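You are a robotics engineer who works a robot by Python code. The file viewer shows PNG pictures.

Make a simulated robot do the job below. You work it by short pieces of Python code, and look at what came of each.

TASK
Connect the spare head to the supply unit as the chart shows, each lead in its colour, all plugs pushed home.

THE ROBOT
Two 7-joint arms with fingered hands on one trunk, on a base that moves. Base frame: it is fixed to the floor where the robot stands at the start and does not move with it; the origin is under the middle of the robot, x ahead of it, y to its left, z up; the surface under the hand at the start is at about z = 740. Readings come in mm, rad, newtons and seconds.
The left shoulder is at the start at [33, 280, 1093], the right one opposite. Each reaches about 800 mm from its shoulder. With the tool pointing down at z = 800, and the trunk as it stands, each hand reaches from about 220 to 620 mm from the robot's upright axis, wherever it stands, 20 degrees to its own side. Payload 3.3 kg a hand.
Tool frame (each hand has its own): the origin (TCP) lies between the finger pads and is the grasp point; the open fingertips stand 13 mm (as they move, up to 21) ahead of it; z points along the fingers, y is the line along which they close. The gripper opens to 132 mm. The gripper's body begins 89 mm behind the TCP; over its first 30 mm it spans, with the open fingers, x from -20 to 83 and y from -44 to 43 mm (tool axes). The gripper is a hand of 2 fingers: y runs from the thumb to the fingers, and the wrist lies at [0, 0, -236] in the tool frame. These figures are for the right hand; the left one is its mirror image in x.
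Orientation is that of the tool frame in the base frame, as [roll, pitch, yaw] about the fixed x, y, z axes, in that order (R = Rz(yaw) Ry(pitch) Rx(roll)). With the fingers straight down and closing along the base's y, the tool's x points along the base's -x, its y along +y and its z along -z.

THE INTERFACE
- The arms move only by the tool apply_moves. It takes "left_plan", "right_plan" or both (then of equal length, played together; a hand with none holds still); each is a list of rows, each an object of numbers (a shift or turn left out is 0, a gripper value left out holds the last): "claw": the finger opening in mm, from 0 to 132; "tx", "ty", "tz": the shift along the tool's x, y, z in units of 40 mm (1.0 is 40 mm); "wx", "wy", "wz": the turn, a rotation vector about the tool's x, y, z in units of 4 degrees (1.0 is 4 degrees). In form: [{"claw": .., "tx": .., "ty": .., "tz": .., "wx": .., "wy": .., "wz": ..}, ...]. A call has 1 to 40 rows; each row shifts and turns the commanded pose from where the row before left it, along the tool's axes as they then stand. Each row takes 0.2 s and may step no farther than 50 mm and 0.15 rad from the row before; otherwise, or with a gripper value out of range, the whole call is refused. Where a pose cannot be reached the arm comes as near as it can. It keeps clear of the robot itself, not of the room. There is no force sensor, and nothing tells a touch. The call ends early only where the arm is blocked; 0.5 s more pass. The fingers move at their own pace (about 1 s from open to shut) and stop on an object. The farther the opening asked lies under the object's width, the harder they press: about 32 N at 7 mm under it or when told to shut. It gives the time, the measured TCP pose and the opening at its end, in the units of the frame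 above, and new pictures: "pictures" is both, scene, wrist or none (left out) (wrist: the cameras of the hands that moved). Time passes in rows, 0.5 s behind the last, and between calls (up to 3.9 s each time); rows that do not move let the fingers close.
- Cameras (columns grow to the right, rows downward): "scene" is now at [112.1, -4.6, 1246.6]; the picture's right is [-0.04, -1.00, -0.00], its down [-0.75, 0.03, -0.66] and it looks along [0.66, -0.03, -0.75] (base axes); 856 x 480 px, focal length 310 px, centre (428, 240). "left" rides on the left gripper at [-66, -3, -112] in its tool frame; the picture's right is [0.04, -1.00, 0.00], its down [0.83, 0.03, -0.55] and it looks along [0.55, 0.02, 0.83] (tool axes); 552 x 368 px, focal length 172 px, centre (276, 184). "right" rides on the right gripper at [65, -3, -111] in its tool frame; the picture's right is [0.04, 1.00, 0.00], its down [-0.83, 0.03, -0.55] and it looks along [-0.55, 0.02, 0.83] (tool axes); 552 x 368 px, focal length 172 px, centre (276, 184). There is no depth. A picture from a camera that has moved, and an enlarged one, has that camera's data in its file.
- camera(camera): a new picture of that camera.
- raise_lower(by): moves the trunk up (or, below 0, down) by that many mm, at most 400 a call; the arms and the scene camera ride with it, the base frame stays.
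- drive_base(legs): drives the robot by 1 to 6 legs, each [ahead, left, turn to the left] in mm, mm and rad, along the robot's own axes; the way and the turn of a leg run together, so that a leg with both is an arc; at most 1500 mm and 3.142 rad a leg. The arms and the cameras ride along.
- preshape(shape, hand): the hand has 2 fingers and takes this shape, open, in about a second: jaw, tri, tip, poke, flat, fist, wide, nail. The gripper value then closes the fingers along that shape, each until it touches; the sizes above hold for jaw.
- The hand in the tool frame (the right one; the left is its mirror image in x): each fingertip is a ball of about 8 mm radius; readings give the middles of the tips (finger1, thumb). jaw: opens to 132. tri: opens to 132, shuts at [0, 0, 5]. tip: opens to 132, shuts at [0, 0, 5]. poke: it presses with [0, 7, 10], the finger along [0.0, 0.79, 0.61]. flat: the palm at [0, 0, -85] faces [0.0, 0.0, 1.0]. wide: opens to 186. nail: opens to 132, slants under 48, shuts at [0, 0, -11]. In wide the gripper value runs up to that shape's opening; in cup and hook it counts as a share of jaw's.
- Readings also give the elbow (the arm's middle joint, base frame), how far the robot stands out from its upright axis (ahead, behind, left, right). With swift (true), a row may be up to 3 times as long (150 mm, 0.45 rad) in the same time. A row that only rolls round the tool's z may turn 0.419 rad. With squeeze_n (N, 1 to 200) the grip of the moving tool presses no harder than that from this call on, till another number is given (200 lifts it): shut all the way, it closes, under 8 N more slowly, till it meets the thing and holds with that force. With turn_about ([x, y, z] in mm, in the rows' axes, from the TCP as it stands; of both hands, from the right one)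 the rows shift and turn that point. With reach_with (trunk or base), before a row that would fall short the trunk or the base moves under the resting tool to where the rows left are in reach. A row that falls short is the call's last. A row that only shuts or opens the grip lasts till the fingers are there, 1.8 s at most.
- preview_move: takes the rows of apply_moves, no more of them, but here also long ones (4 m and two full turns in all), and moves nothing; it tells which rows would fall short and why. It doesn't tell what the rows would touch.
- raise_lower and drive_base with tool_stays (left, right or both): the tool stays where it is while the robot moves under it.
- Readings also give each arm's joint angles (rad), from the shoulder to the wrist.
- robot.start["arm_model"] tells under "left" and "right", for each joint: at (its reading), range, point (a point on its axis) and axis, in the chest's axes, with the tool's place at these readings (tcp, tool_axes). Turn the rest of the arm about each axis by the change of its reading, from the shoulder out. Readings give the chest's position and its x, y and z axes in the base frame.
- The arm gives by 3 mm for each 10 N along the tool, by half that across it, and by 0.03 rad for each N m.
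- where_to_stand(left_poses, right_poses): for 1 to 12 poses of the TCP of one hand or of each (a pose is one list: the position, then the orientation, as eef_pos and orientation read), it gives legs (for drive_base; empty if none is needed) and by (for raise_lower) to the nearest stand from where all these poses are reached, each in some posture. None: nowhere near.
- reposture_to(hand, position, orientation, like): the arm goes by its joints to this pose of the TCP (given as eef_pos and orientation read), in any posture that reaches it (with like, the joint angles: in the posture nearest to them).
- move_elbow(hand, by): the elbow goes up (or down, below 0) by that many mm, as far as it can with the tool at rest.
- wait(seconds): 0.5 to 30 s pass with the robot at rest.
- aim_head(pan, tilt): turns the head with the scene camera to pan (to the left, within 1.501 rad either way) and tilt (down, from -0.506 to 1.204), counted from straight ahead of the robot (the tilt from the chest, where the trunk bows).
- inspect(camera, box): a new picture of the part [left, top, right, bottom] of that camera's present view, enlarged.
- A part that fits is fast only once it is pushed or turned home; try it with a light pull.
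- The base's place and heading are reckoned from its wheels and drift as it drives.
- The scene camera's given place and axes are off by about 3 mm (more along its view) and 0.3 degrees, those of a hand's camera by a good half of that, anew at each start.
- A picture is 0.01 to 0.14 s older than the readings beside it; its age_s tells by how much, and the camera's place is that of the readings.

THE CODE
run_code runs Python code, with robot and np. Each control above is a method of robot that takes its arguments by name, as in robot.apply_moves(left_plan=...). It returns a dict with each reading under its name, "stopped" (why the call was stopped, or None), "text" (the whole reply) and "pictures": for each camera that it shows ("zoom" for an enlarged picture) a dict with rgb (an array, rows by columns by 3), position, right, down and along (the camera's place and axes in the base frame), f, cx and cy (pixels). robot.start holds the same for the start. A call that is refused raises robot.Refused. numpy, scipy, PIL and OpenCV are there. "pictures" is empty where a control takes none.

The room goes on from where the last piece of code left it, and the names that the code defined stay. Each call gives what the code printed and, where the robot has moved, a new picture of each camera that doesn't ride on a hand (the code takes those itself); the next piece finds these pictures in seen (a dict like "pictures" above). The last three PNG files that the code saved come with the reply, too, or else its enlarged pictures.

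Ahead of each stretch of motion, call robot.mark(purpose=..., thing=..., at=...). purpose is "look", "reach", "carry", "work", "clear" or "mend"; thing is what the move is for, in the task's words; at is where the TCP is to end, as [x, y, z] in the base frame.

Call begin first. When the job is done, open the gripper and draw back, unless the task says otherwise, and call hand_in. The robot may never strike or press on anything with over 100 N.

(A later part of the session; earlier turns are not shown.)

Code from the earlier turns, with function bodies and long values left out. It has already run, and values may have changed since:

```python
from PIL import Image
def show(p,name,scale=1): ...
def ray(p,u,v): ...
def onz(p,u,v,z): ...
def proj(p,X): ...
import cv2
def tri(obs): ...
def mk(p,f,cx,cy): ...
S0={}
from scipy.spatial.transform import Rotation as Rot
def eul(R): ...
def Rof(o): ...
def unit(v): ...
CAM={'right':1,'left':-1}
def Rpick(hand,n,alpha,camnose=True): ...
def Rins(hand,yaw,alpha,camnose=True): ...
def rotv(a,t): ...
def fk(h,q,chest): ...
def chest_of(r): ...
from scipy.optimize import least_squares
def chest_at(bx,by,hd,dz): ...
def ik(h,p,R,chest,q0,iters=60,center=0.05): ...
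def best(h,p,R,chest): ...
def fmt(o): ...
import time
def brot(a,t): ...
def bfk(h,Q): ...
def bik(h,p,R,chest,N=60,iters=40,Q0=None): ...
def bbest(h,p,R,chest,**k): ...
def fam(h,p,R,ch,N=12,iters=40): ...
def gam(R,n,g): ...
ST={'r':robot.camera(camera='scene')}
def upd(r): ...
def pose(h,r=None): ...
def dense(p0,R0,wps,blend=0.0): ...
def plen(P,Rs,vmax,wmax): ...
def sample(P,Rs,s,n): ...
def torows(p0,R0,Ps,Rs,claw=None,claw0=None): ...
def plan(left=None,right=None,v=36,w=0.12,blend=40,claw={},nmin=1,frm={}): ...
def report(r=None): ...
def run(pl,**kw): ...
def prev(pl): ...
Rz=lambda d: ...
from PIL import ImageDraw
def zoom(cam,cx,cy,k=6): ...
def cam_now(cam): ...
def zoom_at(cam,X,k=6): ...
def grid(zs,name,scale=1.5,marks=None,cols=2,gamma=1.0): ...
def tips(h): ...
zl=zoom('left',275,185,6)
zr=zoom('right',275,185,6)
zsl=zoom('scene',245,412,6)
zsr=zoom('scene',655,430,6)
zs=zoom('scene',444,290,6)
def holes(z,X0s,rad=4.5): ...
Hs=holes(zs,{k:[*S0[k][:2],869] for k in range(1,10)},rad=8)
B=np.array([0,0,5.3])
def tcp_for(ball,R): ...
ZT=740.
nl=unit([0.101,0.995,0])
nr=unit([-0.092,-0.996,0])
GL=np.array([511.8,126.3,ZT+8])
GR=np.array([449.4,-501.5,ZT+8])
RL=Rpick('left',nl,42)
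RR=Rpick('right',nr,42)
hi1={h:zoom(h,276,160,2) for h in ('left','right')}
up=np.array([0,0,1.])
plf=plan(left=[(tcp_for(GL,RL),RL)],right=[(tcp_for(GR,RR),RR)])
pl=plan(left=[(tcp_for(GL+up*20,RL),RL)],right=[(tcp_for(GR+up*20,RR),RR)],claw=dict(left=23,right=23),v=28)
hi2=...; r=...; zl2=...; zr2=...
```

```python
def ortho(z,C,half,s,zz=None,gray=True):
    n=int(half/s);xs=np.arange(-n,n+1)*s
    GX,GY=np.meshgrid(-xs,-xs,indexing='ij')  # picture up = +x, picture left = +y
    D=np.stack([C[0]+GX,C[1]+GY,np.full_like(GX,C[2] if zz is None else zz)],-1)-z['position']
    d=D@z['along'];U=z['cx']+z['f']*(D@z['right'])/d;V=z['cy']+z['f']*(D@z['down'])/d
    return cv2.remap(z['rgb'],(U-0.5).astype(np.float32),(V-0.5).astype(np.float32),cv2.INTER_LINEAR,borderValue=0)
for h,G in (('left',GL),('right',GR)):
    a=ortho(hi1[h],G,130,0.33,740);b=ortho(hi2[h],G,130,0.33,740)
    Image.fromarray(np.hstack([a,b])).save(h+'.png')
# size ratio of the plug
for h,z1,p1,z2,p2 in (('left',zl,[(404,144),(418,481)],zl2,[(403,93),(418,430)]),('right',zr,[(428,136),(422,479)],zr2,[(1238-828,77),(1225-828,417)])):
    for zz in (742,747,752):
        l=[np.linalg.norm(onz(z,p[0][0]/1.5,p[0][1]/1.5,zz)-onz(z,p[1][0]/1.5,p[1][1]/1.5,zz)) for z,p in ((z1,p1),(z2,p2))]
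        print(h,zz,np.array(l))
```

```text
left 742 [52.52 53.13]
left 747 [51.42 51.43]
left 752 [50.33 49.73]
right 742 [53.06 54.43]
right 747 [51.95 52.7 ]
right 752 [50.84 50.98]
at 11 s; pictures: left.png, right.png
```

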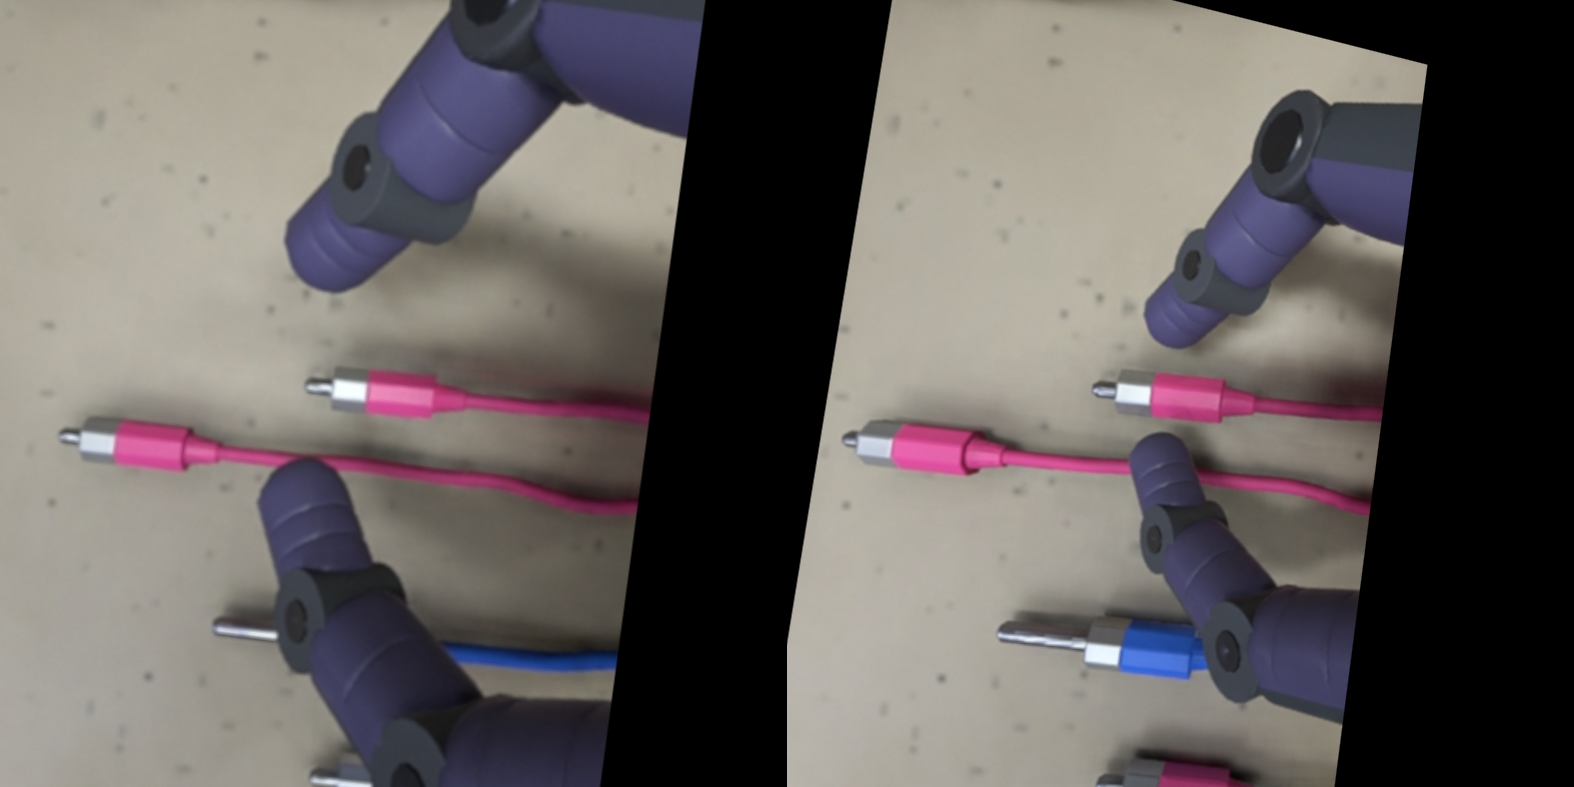

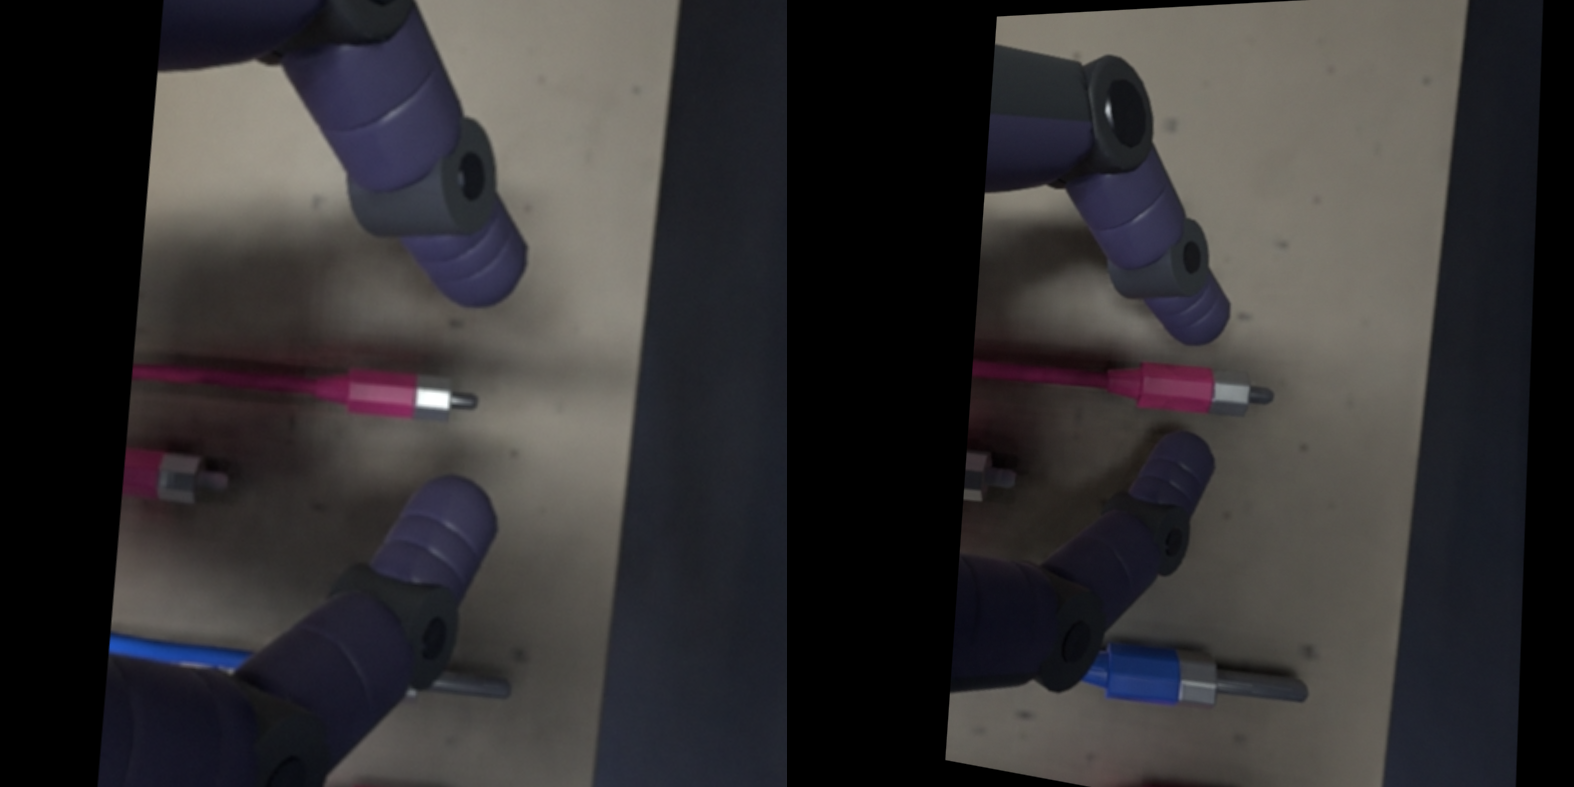

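```python
CO={}
for h,z,uv in (('left',zl2,(421,247)),('right',zr2,(403.5,243))):
    p,R=pose(h);X=p+R@B;d=(X-z['position'])@z['along']
    e=(np.array(uv)/1.5-proj(z,X))*d/z['f'];print(h,'ball seen minus predicted (mm right, down)',e,d, 'cam in tool',R.T@(z['position']-p))
    CO[h]=np.array([-e[0],-e[1],1.0 if h=='right' else 0.])
def fix(z,h=None):
    h=h or z.get('cam')
    if h in CO and not z.get('fixed'):
        z=dict(z);z['position']=z['position']+CO[h][0]*z['right']+CO[h][1]*z['down']+CO[h][2]*z['along'];z['fixed']=True
    return z
a,b=fix(zl2),fix(zr2)
res={}
for h,z,f,rr,zz in (('left',a,(405,140),(411.5,359),747.5),('right',b,(409,125),(402,346),749)):
    F=onz(z,f[0]/1.5,f[1]/1.5,zz+7);Rr=onz(z,rr[0]/1.5,rr[1]/1.5,zz+7);n=unit(F-Rr);res[h]=(F-19*n-up*7,n);print(h,res[h],np.linalg.norm(F-Rr))
```

```text
left ball seen minus predicted (mm right, down) [1.33 2.04] 133.71969620261044 cam in tool [ -65.26   -2.94 -111.84]
right ball seen minus predicted (mm right, down) [-1.71  1.43] 134.22194973012955 cam in tool [  65.36   -2.92 -112.36]
left (array([509.59, 126.41, 747.5 ]), array([0.1 , 0.99, 0.  ])) 31.916956937849175
right (array([ 449.73, -501.05,  749.  ]), array([-0.09, -1.  ,  0.  ])) 32.168399374584695
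at 11 s; pictures: none, as the robot has not moved
```

```python
GL=res['left'][0]+up*0.9;GR=res['right'][0]+up*0.6
RL=Rpick('left',res['left'][1],42);RR=Rpick('right',res['right'][1],42)
pl=plan(left=[(tcp_for(GL+up*8,RL),RL),(tcp_for(GL,RL),RL)],right=[(tcp_for(GR+up*8,RR),RR),(tcp_for(GR,RR),RR)],v=9,blend=4)
for k in pl: pl[k]+=[{}, {'claw':0}]
r=run(pl)
print(tcp_for(GL,RL),tcp_for(GR,RR),r['left_fingertips'],r['right_fingertips'])
zl3=zoom('left',276,178,4);zr3=zoom('right',276,178,4)
grid([zl3,zr3],'a.png',cols=2,gamma=0.7)
```

```text
left [510.1, 123.2, 754.5] [-3.139, 0.737, -1.671] w 8.3 q [1.88, -0.29, -2.52, 1.58, -1.31, 0.38, 0.08] elb [442.1, 45.2, 1137.9]
right [450.5, -498.5, 754.4] [-3.127, -0.739, -1.665] w 11.4 q [1.9, -0.01, -2.58, 1.77, -1.29, 0.13, 0.01] elb [410.2, -392.5, 1148.6]
t 13.3 base [119.5, -98.3, -0.105] chest [137.4, -101.6, 1095.1] stopped None
["left joints allow a turn about the tool's z of: [0.0, -2.967]", "right joints allow a turn about the tool's z of: [2.967, -2.967]"]
[509.22 122.88 752.34] [ 450.06 -497.51  753.54] [[0.4, 13.0, 5.0], [0.3, -9.0, 2.6]] [[-0.1, 12.5, 4.3], [-0.4, -12.0, 4.2]]
at 14 s; pictures: scene, a.png
```

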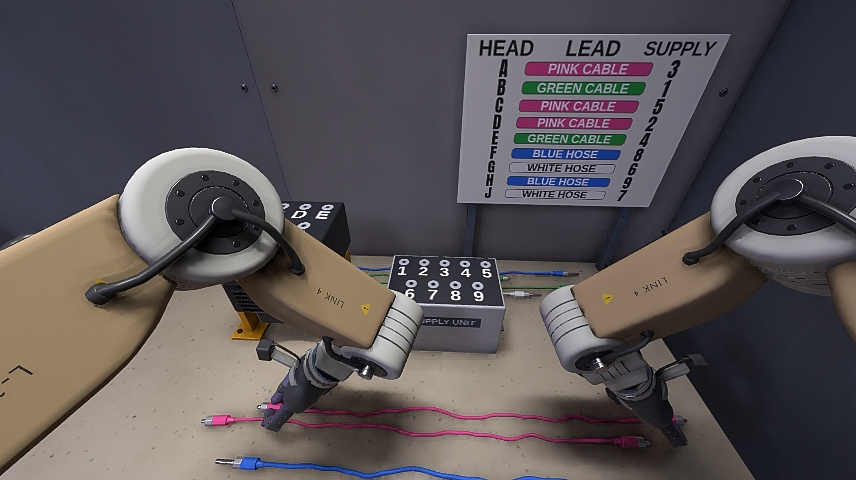

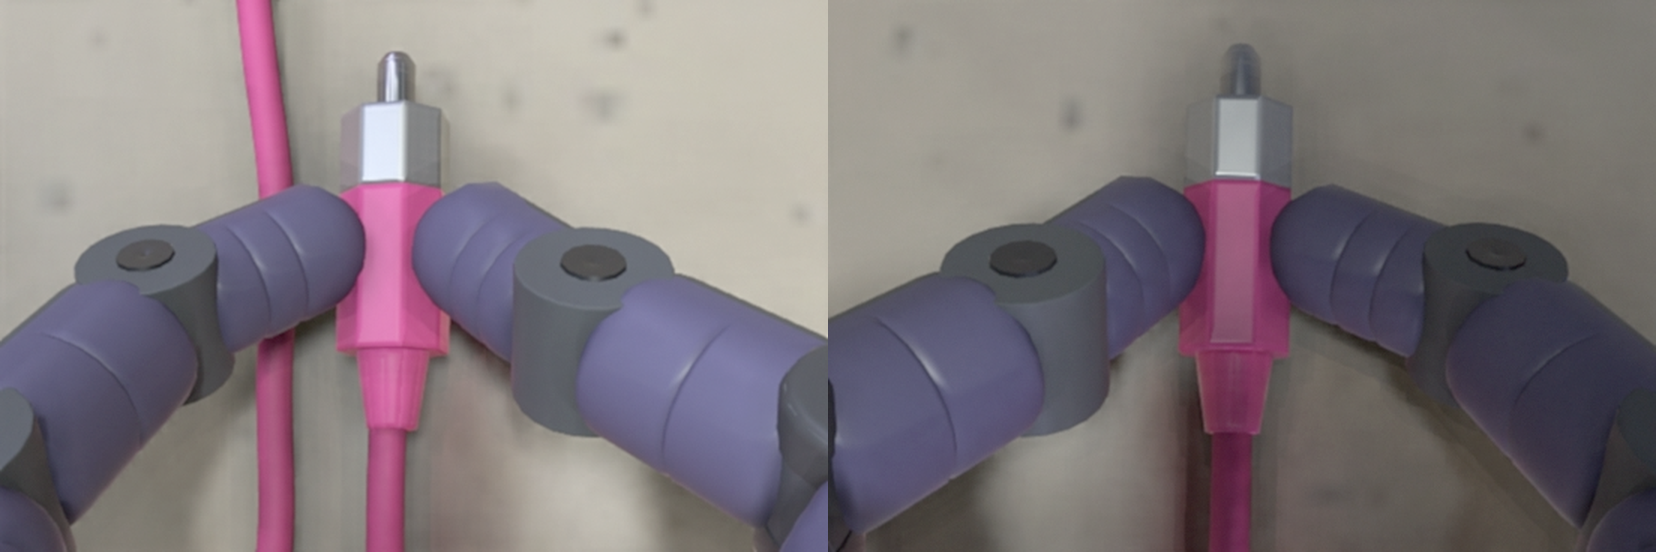

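```python
def row_world(h,d=(0,0,0),claw=None,R=None):
    R=pose(h)[1] if R is None else R;t=R.T@np.array(d,float)/40
    r=dict(tx=float(t[0]),ty=float(t[1]),tz=float(t[2]))
    if claw is not None:r['claw']=claw
    return r
robot.mark(purpose='mend',thing='pink cable',at=GL.tolist())
r=run(dict(left_plan=[{'claw':17},row_world('left',(-0.3,0,-1.0)),{},{'claw':0}]))
print(r['left_fingertips'],r['right_fingertips'])
zl3=zoom('left',276,178,4);zr3=zoom('right',276,178,4)
grid([zl3,zr3],'a.png',cols=2,gamma=0.7)
```

```text
left [509.0, 124.0, 754.7] [-3.139, 0.737, -1.671] w 10.4 q [1.88, -0.29, -2.52, 1.58, -1.31, 0.37, 0.08] elb [440.5, 48.5, 1141.4]
right [450.3, -498.5, 754.4] [-3.129, -0.736, -1.666] w 11.5 q [1.9, -0.01, -2.58, 1.77, -1.29, 0.13, 0.01] elb [410.2, -392.5, 1148.6]
t 15.7 base [119.5, -98.3, -0.105] chest [137.3, -101.5, 1095.1] stopped None
["left joints allow a turn about the tool's z of: [0.0, -2.967]"]
[[0.1, 13.7, 4.0], [-0.4, -8.3, 3.2]] [[-0.1, 12.5, 4.3], [0.4, -10.7, 4.6]]
at 16 s; pictures: scene, a.png
```

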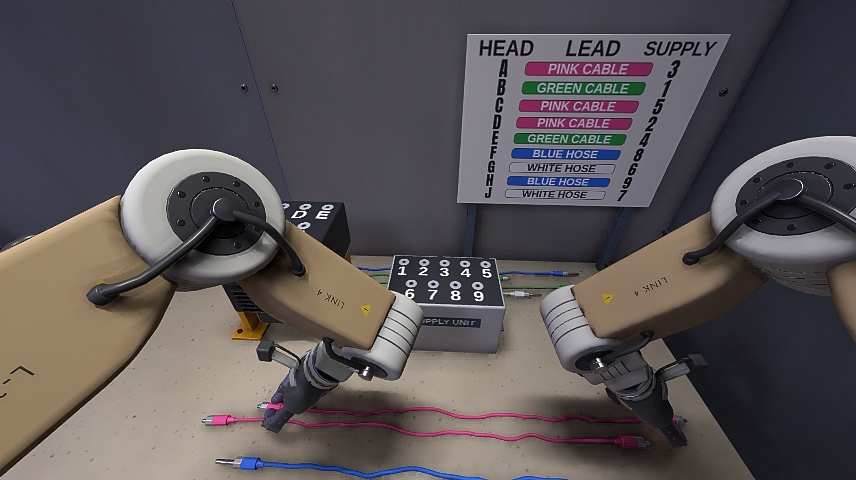

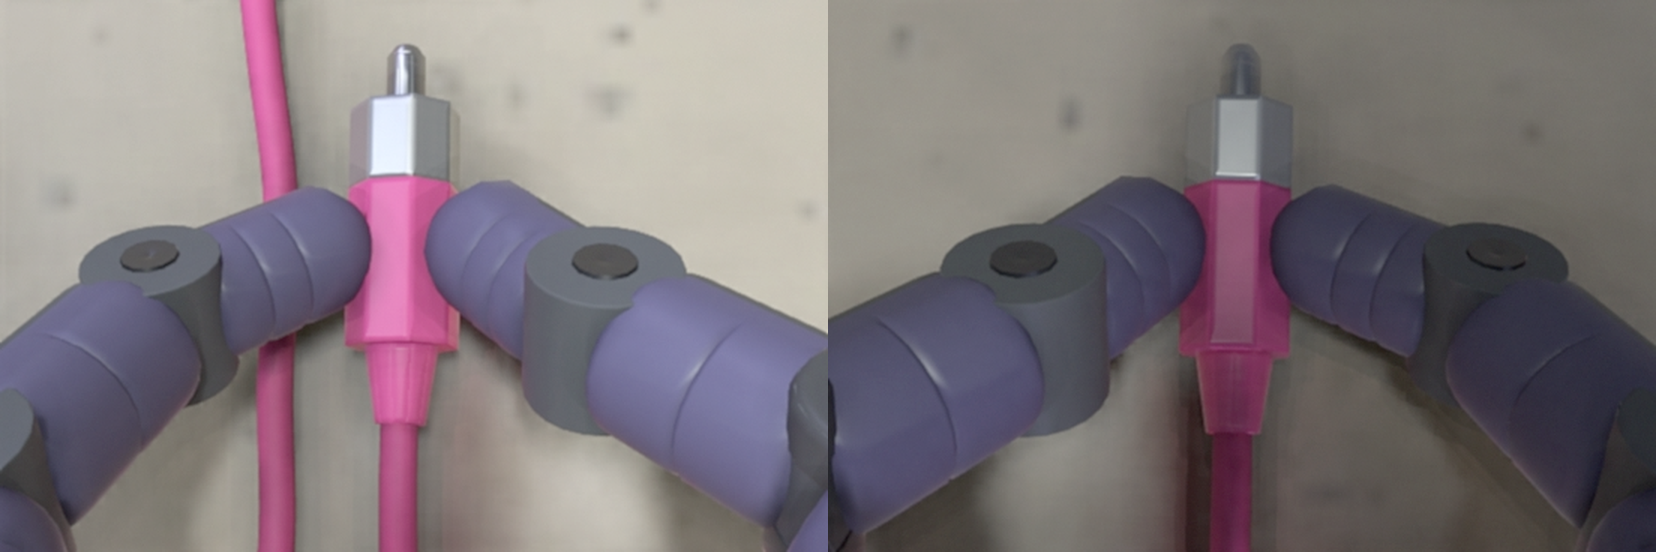

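```python
def slerp(Ra,Rb,s): return Ra@Rot.from_rotvec(Rot.from_matrix(Ra.T@Rb).as_rotvec()*s).as_matrix()
ch=chest_of(ST['r'])
for yw in (-6,5,15,25):
    print(yw,[f"{k}:{fam('right',[*Hs[k][0][:2],889],Rins('right',yw,42),ch)[2]:.2f}" for k in range(1,10)])
for yw in (-25,-15,-6,5):
    print(yw,[f"{k}:{fam('left',p,Rins('left',yw,42),ch)[2]:.2f}" for k,p in dict(A=[756,204,1012],D=[743,83,1012],E=[739,42,1012],F=[693,191,1012],J=[679,69,1012]).items()])
pL,RL0=pose('left');pR,RR0=pose('right')
RIL=Rins('left',-6,42);RIR=Rins('right',15,42)
wl=[(pL+[0,0,45],slerp(RL0,RIL,0.06)),([590,95,1085],RIL)]
wr=[(pR+[0,22,45],slerp(RR0,RIR,0.06)),([560,-175,965],RIR)]
pl=plan(left=wl,right=wr,v=32,w=0.11,blend=30);r=prev(pl)
```

```text
-6 ['1:-0.43', '2:0.08', '3:0.21', '4:0.33', '5:0.39', '6:0.00', '7:0.19', '8:0.21', '9:0.32']
5 ['1:0.11', '2:0.24', '3:0.37', '4:0.48', '5:0.51', '6:0.16', '7:0.27', '8:0.39', '9:0.43']
15 ['1:0.22', '2:0.37', '3:0.50', '4:0.59', '5:0.62', '6:0.31', '7:0.43', '8:0.51', '9:0.54']
25 ['1:0.33', '2:0.47', '3:0.60', '4:0.69', '5:0.71', '6:0.44', '7:0.57', '8:0.63', '9:0.65']
-25 ['A:0.54', 'D:0.55', 'E:0.55', 'F:0.46', 'J:0.48']
-15 ['A:0.50', 'D:0.48', 'E:0.48', 'F:0.41', 'J:0.42']
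-6 ['A:0.44', 'D:0.42', 'E:0.41', 'F:0.35', 'J:0.36']
5 ['A:0.37', 'D:0.34', 'E:0.34', 'F:0.29', 'J:0.31']
{'left_plan': 21, 'right_plan': 21} every row is in reach
left fingertips at the last pose, as now bent (base frame): [[591.0, 83.0, 1080.0], [593.0, 104.0, 1081.0]]
right fingertips at the last pose, as now bent (base frame): [[560.0, -163.0, 961.0], [566.0, -185.0, 961.0]]
at 16 s; pictures: scene
```

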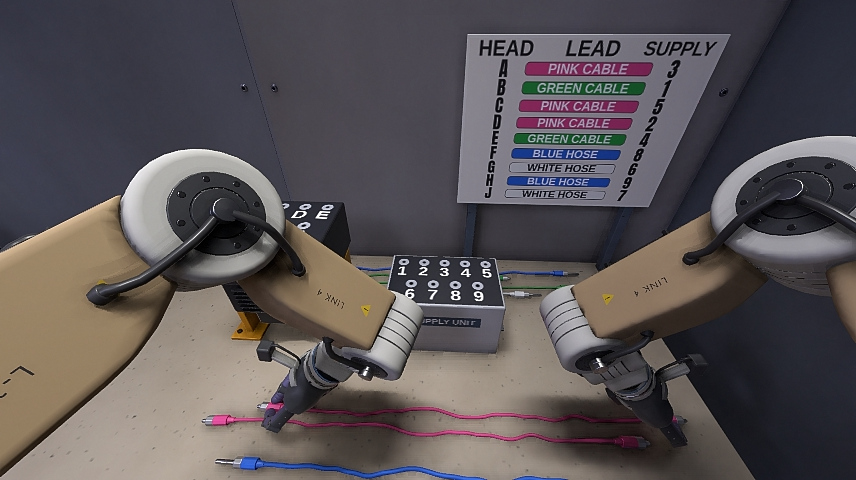

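```python
robot.mark(purpose='carry',thing='pink cable',at=[560,-175,965])
r=run(pl)
print(r['left_fingertips'],r['right_fingertips'])
zl4=zoom('left',276,178,4);zr4=zoom('right',276,178,4)
grid([zl4,zr4],'a.png',cols=2,gamma=0.8)
fl,fr=cam_now('left'),cam_now('right')
grid([fl,fr],'b.png',cols=2,gamma=0.8)
grid([zoom_at('scene',pose('left')[0],5),zoom_at('scene',pose('right')[0],5)],'c.png',cols=2,gamma=0.8)
```

```text
left [589.5, 95.6, 1083.1] [3.131, -0.838, -0.098] w 9.3 q [2.76, 0.64, -1.98, 2.28, -1.25, 0.02, 1.61] elb [315.6, 314.8, 1310.9]
right [561.1, -175.7, 963.9] [3.135, 0.833, -2.885] w 9.5 q [2.3, 0.11, -1.85, 2.13, -1.13, -0.38, 1.69] elb [354.2, -414.4, 1266.0]
t 21.1 base [119.5, -98.3, -0.105] chest [136.7, -100.5, 1092.0] stopped None
["left joints allow a turn about the tool's z of: [4.538, -1.396]", "right joints allow a turn about the tool's z of: [1.396, -4.712]"]
[[0.1, 11.7, 4.6], [-0.5, -7.7, 2.6]] [[0.3, 10.4, 3.7], [0.1, -11.4, 3.9]]
at 22 s; pictures: scene, a.png, b.png, c.png
```

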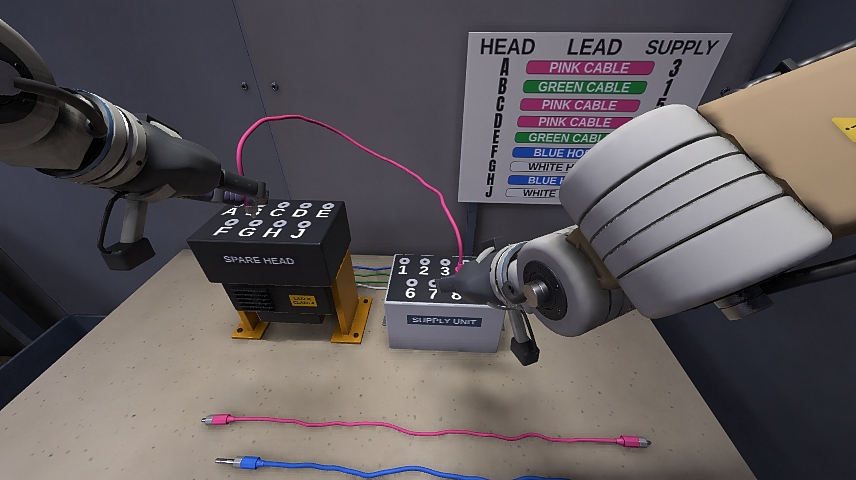

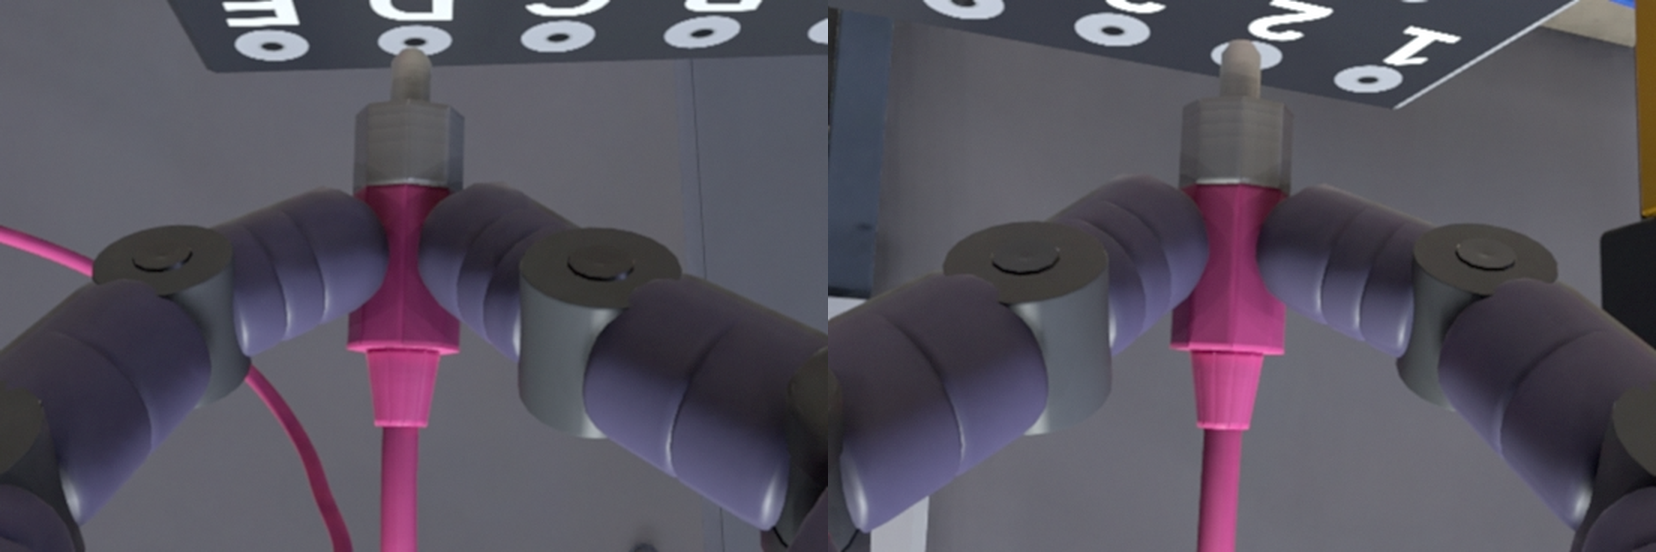

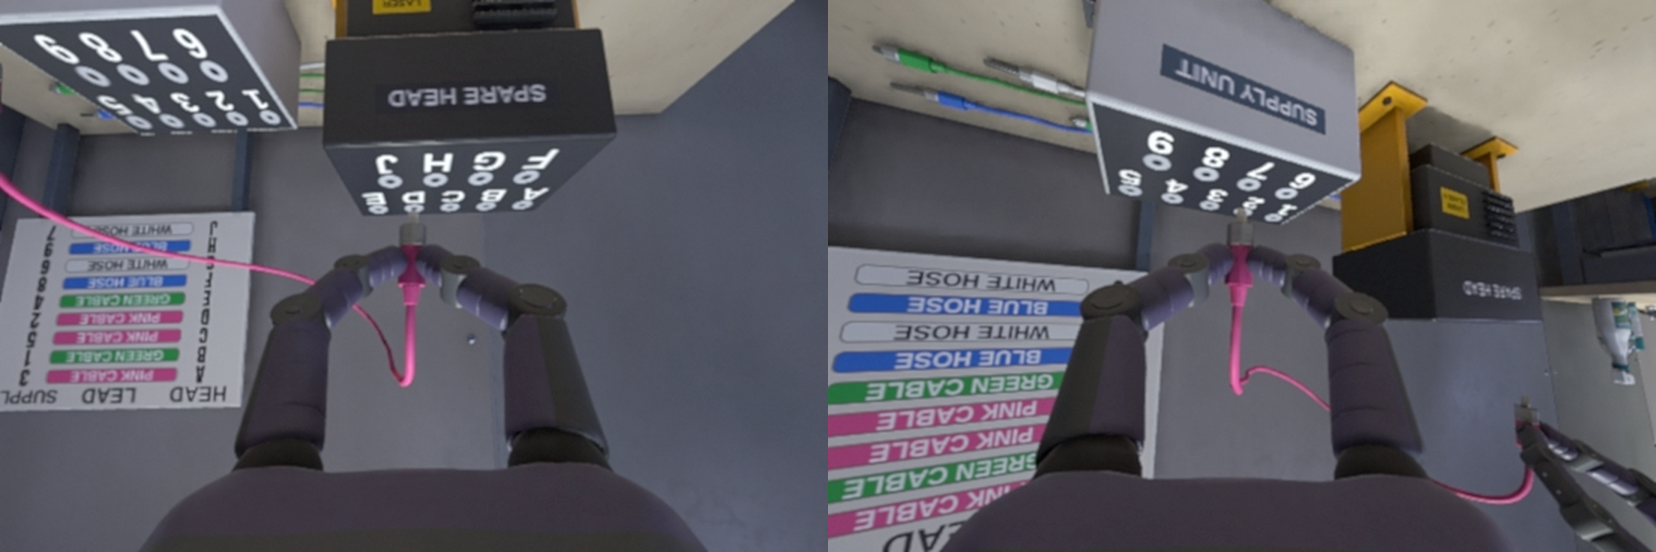

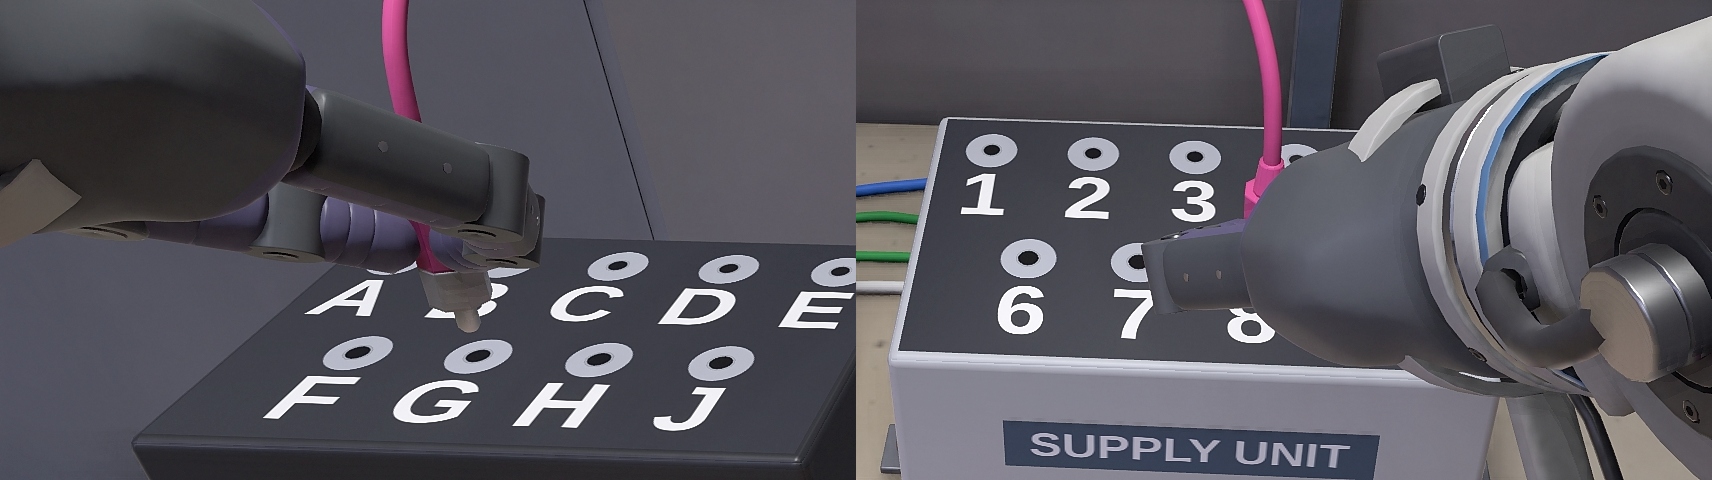

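```python
zx=zoom_at('right',pose('left')[0],6)
zy=zoom_at('scene',pose('left')[0]+[0,0,-5],8)
grid([zx],'a.png',scale=2,gamma=0.7,marks=[tips('left')]);grid([zy],'b.png',gamma=0.6,marks=[tips('left')])
zz_=zoom_at('left',pose('right')[0],6);grid([zz_],'c.png',scale=2,gamma=0.7,marks=[tips('right')])
print(proj(fl,pose('right')[0]))
```

```text
[-34.3   53.16]
at 22 s; pictures: a.png, b.png, c.png
```

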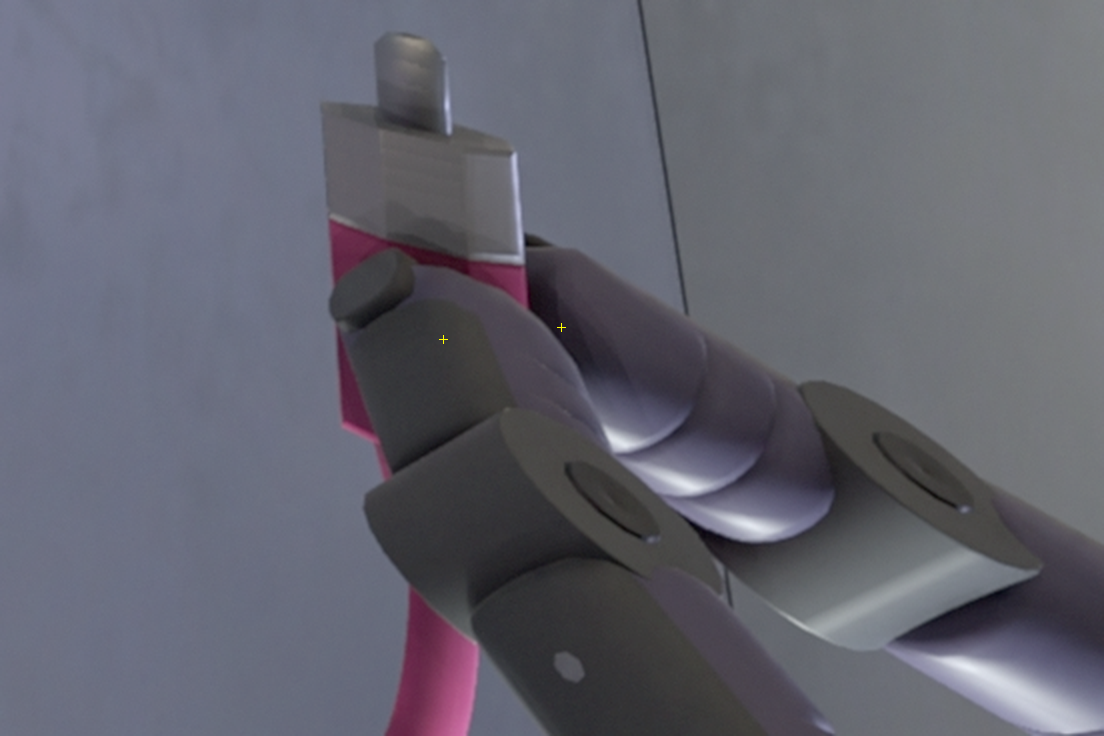

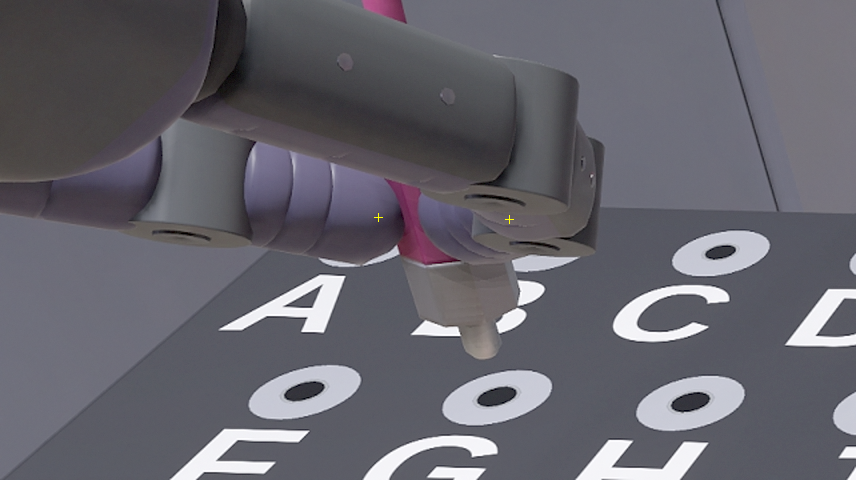

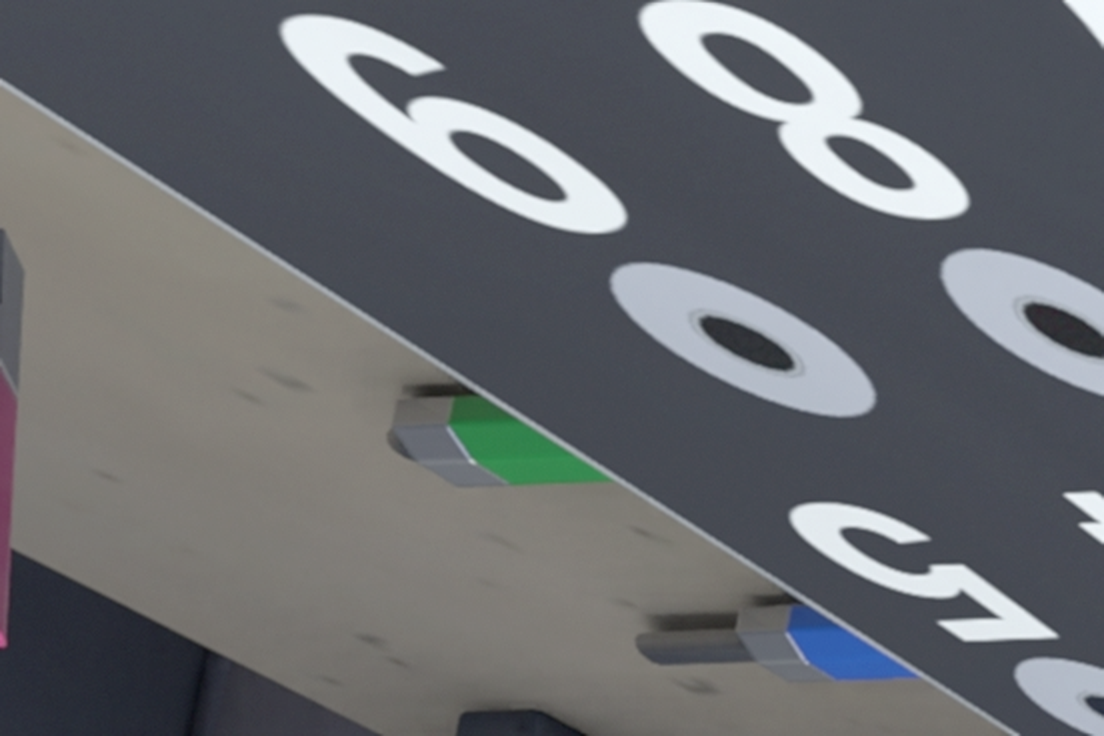

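```python
from scipy.ndimage import map_coordinates, gaussian_filter
DIM=dict(W=13.9,sn=10.7,sb=32.0,se=42.0,r0=4.3,r1=3.4,rp=2.65,lp=9.0)
def projN(z,X):
    D=X-z['position'];d=D@z['along']
    return np.stack([z['cx']+z['f']*(D@z['right'])/d,z['cy']+z['f']*(D@z['down'])/d],-1)
def plug_edges(F,Rp,C,D,mask):
    """Rp[:,2] points from the nut face to the cable. gives model points and tangents in the plug frame"""
    c=Rp.T@(C-F);Rc=D['W']/2/np.cos(np.pi/8);ang=np.pi/8+np.arange(8)*np.pi/4
    V=np.c_[Rc*np.cos(ang),Rc*np.sin(ang)];fa=ang+np.pi/8;vis=(np.cos(fa)*c[0]+np.sin(fa)*c[1])>D['W']/2
    E=[]
    for i in range(8):
        a,b=vis[i-1],vis[i]
        if a!=b:
            for s in np.arange(0.8,31.5,0.7):
                if not(mask and mask[0]<s<mask[1]) and abs(s-D['sn'])>0.8:E.append(('oct',i,0,s))
        elif a and b:
            for s in np.arange(1.5,9.6,2.):E.append(('oct',i,0,s,'in'))
        if b:
            facing=(np.cos(fa[i])*c[0]+np.sin(fa[i])*c[1])/np.hypot(c[0],c[1])
            if facing>0.45:
                for t in np.linspace(0.12,0.88,6):
                    P=V[i]*(1-t)+V[(i+1)%8]*t;lat=abs(P[0]*c[1]-P[1]*c[0])/np.hypot(c[0],c[1])
                    E.append(('ring',i,t,'0'));E.append(('ring',i,t,'sb'))
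                    if lat<4.5 or not mask:E.append(('ring',i,t,'sn'))
    ph=np.arctan2(c[1],c[0])
    for sg in (-1,1):
        for t in np.linspace(0.1,0.62 if D['lp']<15 else 0.85,6 if D['lp']<15 else 14):E.append(('pin',ph+sg*1.55,t,0))
        for t in np.linspace(0.2,0.9,7):E.append(('cone',ph+sg*1.54,t,0))
    for a in np.linspace(-0.6,0.6,5):E.append(('end',ph+a,0,0))
    for a in np.linspace(-0.5,0.5,5):E.append(('tip',ph,a,0))
    return E
def edge_pts(E,D):
    Rc=D['W']/2/np.cos(np.pi/8);ang=np.pi/8+np.arange(9)*np.pi/4;V=np.c_[Rc*np.cos(ang),Rc*np.sin(ang)];P=[];T=[]
    for e in E:
        k=e[0]
        if k=='oct':P.append([*V[e[1]],e[3]*D['sb']/32]);T.append([0,0,1])
        elif k=='ring':P.append([*(V[e[1]]*(1-e[2])+V[e[1]+1]*e[2]),0 if e[3]=='0' else D[e[3]]]);T.append([*(V[e[1]+1]-V[e[1]]),0])
        elif k=='pin':P.append([D['rp']*np.cos(e[1]),D['rp']*np.sin(e[1]),-D['lp']*e[2]]);T.append([0,0,1])
        elif k=='cone':
            r=D['r0']+(D['r1']-D['r0'])*e[2];P.append([r*np.cos(e[1]),r*np.sin(e[1]),D['sb']+(D['se']-D['sb'])*e[2]]);T.append([(D['r1']-D['r0'])*np.cos(e[1]),(D['r1']-D['r0'])*np.sin(e[1]),D['se']-D['sb']])
        elif k=='end':P.append([D['r1']*np.cos(e[1]),D['r1']*np.sin(e[1]),D['se']]);T.append([-np.sin(e[1]),np.cos(e[1]),0])
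        elif k=='tip':P.append([-np.sin(e[1])*e[2],np.cos(e[1])*e[2],-D['lp']]);T.append([-np.sin(e[1]),np.cos(e[1]),0])
    T=np.array(T,float);return np.array(P,float),T/np.linalg.norm(T,axis=1,keepdims=True)
def search(img,uv,nrm,rad):
    ts=np.arange(-rad-1,rad+1.01,0.5);tg=np.c_[-nrm[:,1],nrm[:,0]];prof=0
    for o in (-1.5,0,1.5):
        pts=uv[:,None]+ts[None,:,None]*nrm[:,None]+o*tg[:,None]
        prof=prof+np.stack([map_coordinates(img[...,c],[pts[...,1]-0.5,pts[...,0]-0.5],order=1,mode='nearest') for c in range(3)],-1)/3
    g=np.linalg.norm(prof[:,4:]-prof[:,:-4],axis=2);t=ts[2:-2]
    gw=np.sqrt(g)*np.exp(-0.5*(t/(rad*0.9))**2)
    pk=np.zeros_like(g,bool);pk[:,1:-1]=(g[:,1:-1]>=g[:,:-2])&(g[:,1:-1]>=g[:,2:])
    i=np.clip(np.where(pk,gw,0).argmax(1),1,len(t)-2);ar=np.arange(len(i))
    a,b,c=g[ar,i-1],g[ar,i],g[ar,i+1];off=np.clip(0.5*(a-c)/np.minimum(a-2*b+c,-1e-6),-1,1)
    return t[i]+off*0.5,np.clip((b-2)/10,0,1)*pk[ar,i]
def fit_plug(z,F,Rp,D,mask=(9.5,28),free=(),rads=(10,7,5,3,2,2),skip=(),horiz=False):
    img=gaussian_filter((255*(z['rgb']/255.)**0.8).astype(float),(0.8,0.8,0));D=dict(D);F=np.array(F,float)
    for rad in rads:
        E=[e for e in plug_edges(F,Rp,z['position'],D,mask) if e[0] not in skip];P,T=edge_pts(E,D)
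        uv=projN(z,F+P@Rp.T);t=projN(z,F+(P+0.1*T)@Rp.T)-uv;t/=np.linalg.norm(t,axis=1,keepdims=True);nr_=np.c_[-t[:,1],t[:,0]]
        off,w=search(img,uv,nr_,rad);tgt=uv+off[:,None]*nr_
        w=w*(uv[:,0]>3)*(uv[:,0]<img.shape[1]-3)*(uv[:,1]>3)*(uv[:,1]<img.shape[0]-3)
        def unpack(x):
            Rn=Rp@Rot.from_rotvec(x[3:6]/20).as_matrix();Fn=F+x[:3]+(Rp-Rn)@[0,0,16.];Dn=dict(D)
            for j,k in enumerate(free):Dn[k]=D[k]+x[6+j]
            return Fn,Rn,Dn
        def resid(x):
            Fn,Rn,Dn=unpack(x);Pn=edge_pts(E,Dn)[0] if free else P
            r_=((projN(z,Fn+Pn@Rn.T)-tgt)*nr_).sum(1)*w
            return np.r_[r_,x*(0.6 if rad>4 else 0.15),[Rn[2,2]*300] if horiz else []]
        sol=least_squares(resid,np.zeros(6+len(free)),loss='cauchy',f_scale=max(0.5,rad/4));F,Rp,D=unpack(sol.x)
    rr=sol.fun[:len(w)];ok=(w>0.3)&(np.abs(rr)<0.8)
    return dict(F=F,R=Rp,D=D,inl=ok.mean(),rms=np.sqrt((rr[ok]**2).mean()),uv=projN(z,F+edge_pts(E,D)[0]@Rp.T),ok=ok,tip=F-Rp[:,2]*D['lp'],ax=Rp[:,2])
def frame_from(ax,tocam,roll=0):
    ax=unit(ax);x=unit(tocam-ax*(tocam@ax));R=np.column_stack([x,np.cross(ax,x),ax]);return R@rotv([0,0,1.],np.radians(roll))
def overlay(zs,fits,name,scale=1.5,gamma=0.7,extra=None):
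    ims=[]
    for i,(z,f) in enumerate(zip(zs,fits)):
        im=Image.fromarray((255*(z['rgb']/255.)**gamma).astype(np.uint8));im=im.resize((int(im.width*scale),int(im.height*scale)),Image.LANCZOS);d=ImageDraw.Draw(im)
        if f is not None:
            for (u,v),o in zip(f['uv']*scale,f['ok']):d.ellipse([u-1,v-1,u+1,v+1],fill=(0,255,0) if o else (255,0,0))
        if extra and extra[i] is not None:
            for X in extra[i]:
                u,v=proj(z,X)*scale;d.line([u-5,v,u+5,v],fill=(255,255,0));d.line([u,v-5,u,v+5],fill=(255,255,0))
        ims.append(im)
    G=Image.new('RGB',(sum(i.width for i in ims),max(i.height for i in ims)));x=0
    for im in ims:G.paste(im,(x,0));x+=im.width
    G.save(name)
fs=[]
for h,z,tip,rear,zz in (('left',zl,(404,144),(418,481),748.5),('right',zr,(428,136),(422,479),749.5),('left',zl2,(403,93),(418,430),748.5),('right',zr2,(410,77),(397,417),749.5)):
    z=fix(z,h);a=onz(z,tip[0]/1.5,tip[1]/1.5,zz);b=onz(z,rear[0]/1.5,rear[1]/1.5,zz);ax=unit(b-a)
    f=fit_plug(z,a+9*ax,frame_from(ax,up),DIM,mask=None,free=('sn','sb','se','r0','r1','rp','lp'),horiz=True);fs.append(f)
    print(h,f['F'],f['ax'],{k:round(v,2) for k,v in f['D'].items()},round(f['inl'],2),round(f['rms'],2))
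overlay([zl,zr],fs[:2],'a.png')
```

```text
left [512.72 147.82 743.36] [-0.1 -1.  -0. ] {'W': 13.9, 'sn': np.float64(11.24), 'sb': np.float64(32.09), 'se': np.float64(42.33), 'r0': np.float64(5.08), 'r1': np.float64(3.41), 'rp': np.float64(0.48), 'lp': np.float64(9.58)} 0.87 0.24
right [ 445.75 -519.97  746.33] [ 0.1  1.  -0. ] {'W': 13.9, 'sn': np.float64(10.59), 'sb': np.float64(31.82), 'se': np.float64(41.8), 'r0': np.float64(4.99), 'r1': np.float64(3.45), 'rp': np.float64(2.73), 'lp': np.float64(10.01)} 0.84 0.24
left [511.51 146.69 743.77] [-0.1  -0.99 -0.  ] {'W': 13.9, 'sn': np.float64(11.26), 'sb': np.float64(32.55), 'se': np.float64(42.79), 'r0': np.float64(4.99), 'r1': np.float64(3.39), 'rp': np.float64(2.68), 'lp': np.float64(9.8)} 0.87 0.29
right [ 447.82 -520.69  746.2 ] [0.1 1.  0. ] {'W': 13.9, 'sn': np.float64(10.67), 'sb': np.float64(32.98), 'se': np.float64(42.42), 'r0': np.float64(5.01), 'r1': np.float64(3.48), 'rp': np.float64(2.68), 'lp': np.float64(10.41)} 0.84 0.24
at 22 s; pictures: a.png
```

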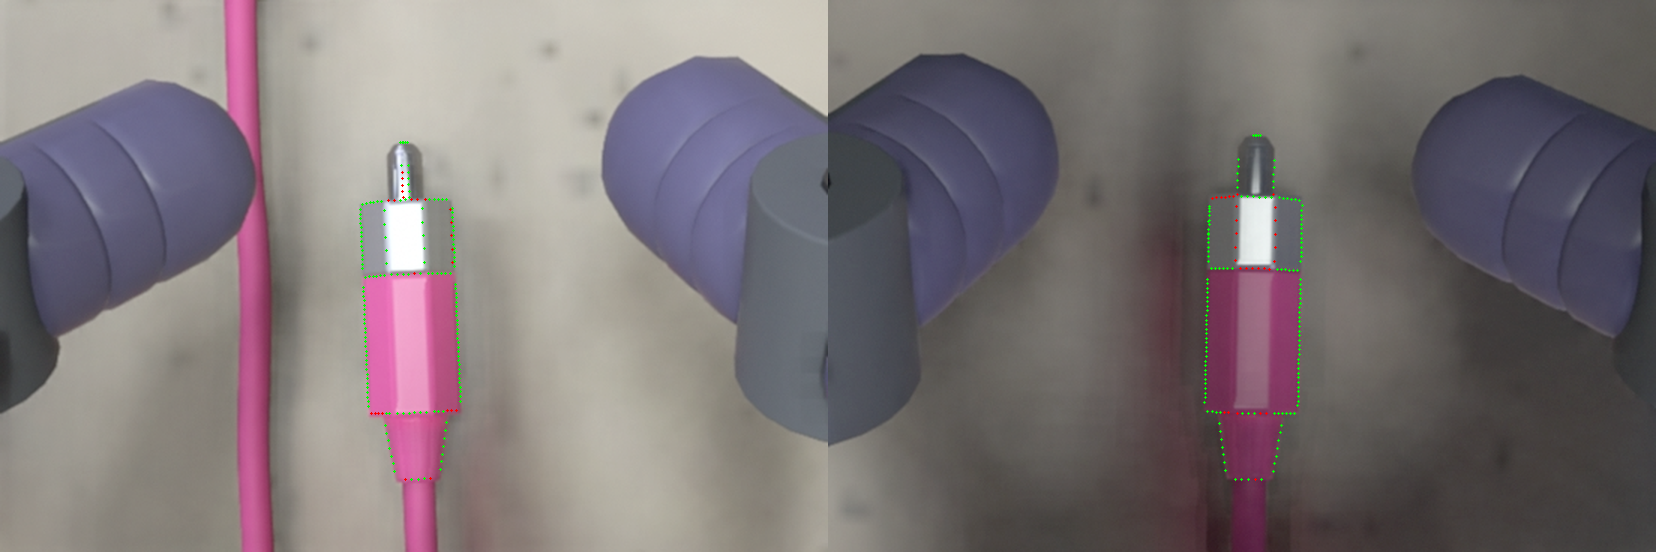

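```python
DC=dict(W=13.9,sn=10.9,sb=32.2,se=42.3,r0=5.0,r1=3.43,rp=2.7,lp=10.0)
def inhand(h,D,z=None,prior=None,al=42,free=(),mask=(9.5,28)):
    p,R=pose(h)
    if z is None: z=zoom(h,276,170 if D['lp']<15 else 155,5 if D['lp']<15 else 4)
    z=fix(z,h);a=np.radians(al);n=R@np.array([np.cos(a)*CAM[h],0,np.sin(a)]);c=R@np.array([np.sin(a)*CAM[h],0,-np.cos(a)])
    out=[]
    if prior is not None:
        out.append(fit_plug(z,p+R@prior['Ft'],R@prior['Rt'],D,free=free,rads=(6,4,3,2,2),mask=mask))
    if prior is None or out[0]['inl']<0.7:
        lat=np.cross(n,c)
        for roll in (0,22):
            for ds in (17,19.5,22):
                for dl in (-1.3,1.3):
                    out.append(fit_plug(z,p+R@B-5*c+ds*n+dl*lat,frame_from(-n,c,roll),D,free=free,mask=mask))
    f=max(out,key=lambda f:f['inl']-0.3*f['rms']);f['z']=z
    f['Ft']=R.T@(f['F']-p);f['Rt']=R.T@f['R'];f['tipt']=R.T@(f['tip']-p);f['axt']=R.T@f['ax']
    at=-f['axt'];f['al']=np.degrees(np.arctan2(at[2],at[0]*CAM[h]));f['side']=np.degrees(np.arcsin(at[1]))
    d=(p+R@B)-f['F'];f['s']=d@f['ax'];f['off']=(d-f['s']*f['ax'])@c
    print(h,'tip_t',f['tipt'],'alpha %.1f side %.1f s %.1f off %.1f inl %.2f rms %.2f'%(f['al'],f['side'],f['s'],f['off'],f['inl'],f['rms']),'tip',f['tip'],'ax',f['ax'],{k:round(float(f['D'][k]),2) for k in free})
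    return f
t=time.time()
fL=inhand('left',DC);fR=inhand('right',DC);print(time.time()-t)
inhand('left',DC,prior=fL,free=('sn','sb','se','lp'));inhand('right',DC,prior=fR,free=('sn','sb','se','lp'))
overlay([fL['z'],fR['z']],[fL,fR],'a.png')
fx=fit_plug(fix(zx),fL['F'],fL['R'],DC,mask=(10,40),rads=(25,15,10,5,3,2),skip=('cone','end'));print(fx['tip'],fx['ax'],fx['inl'])
print('tri tip',tri([(fix(zl4),412/1.5,48/1.5),(fix(zx),408/2,35/2)]),tri([(fix(zl4),412/1.5,48/1.5),(zy,483,355)]))
overlay([fix(zx)],[fx],'b.png',extra=[[fL['tip'],fL['F'],fL['F']+32*fL['ax']]])
```

```text
left tip_t [-20.26   0.69  30.15] alpha 38.4 side -3.4 s 21.2 off 6.9 inl 0.83 rms 0.28 tip [ 598.21   93.73 1047.87] ax [ 0.06 -0.06  1.  ] {}
right tip_t [20.51  1.21 26.25] alpha 35.8 side 0.7 s 18.9 off 5.0 inl 0.81 rms 0.40 tip [ 566.19 -172.94  931.07] ax [0.11 0.01 0.99] {}
3.8765597343444824
left tip_t [-19.8    0.7   31.36] alpha 39.8 side -3.3 s 21.7 off 7.3 inl 0.90 rms 0.18 tip [ 599.41   93.59 1047.41] ax [ 0.03 -0.05  1.  ] {'sn': 11.21, 'sb': 32.7, 'se': 42.66, 'lp': 10.1}
right tip_t [19.83  1.2  27.19] alpha 37.7 side 0.7 s 19.2 off 5.2 inl 0.82 rms 0.27 tip [ 567.3  -172.65  930.94] ax [0.08 0.   1.  ] {'sn': 11.24, 'sb': 32.56, 'se': 42.52, 'lp': 9.87}
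[ 594.15   90.74 1048.71] [0.07 0.04 1.  ] 0.6915887850467289
tri tip (array([ 595.59,   93.85, 1050.01]), [0.6113230356452926, 0.6113230356457333]) (array([ 591.48,   95.16, 1053.59]), [2.312267133689225, 2.3122671336889624])
at 22 s; pictures: a.png, b.png
```

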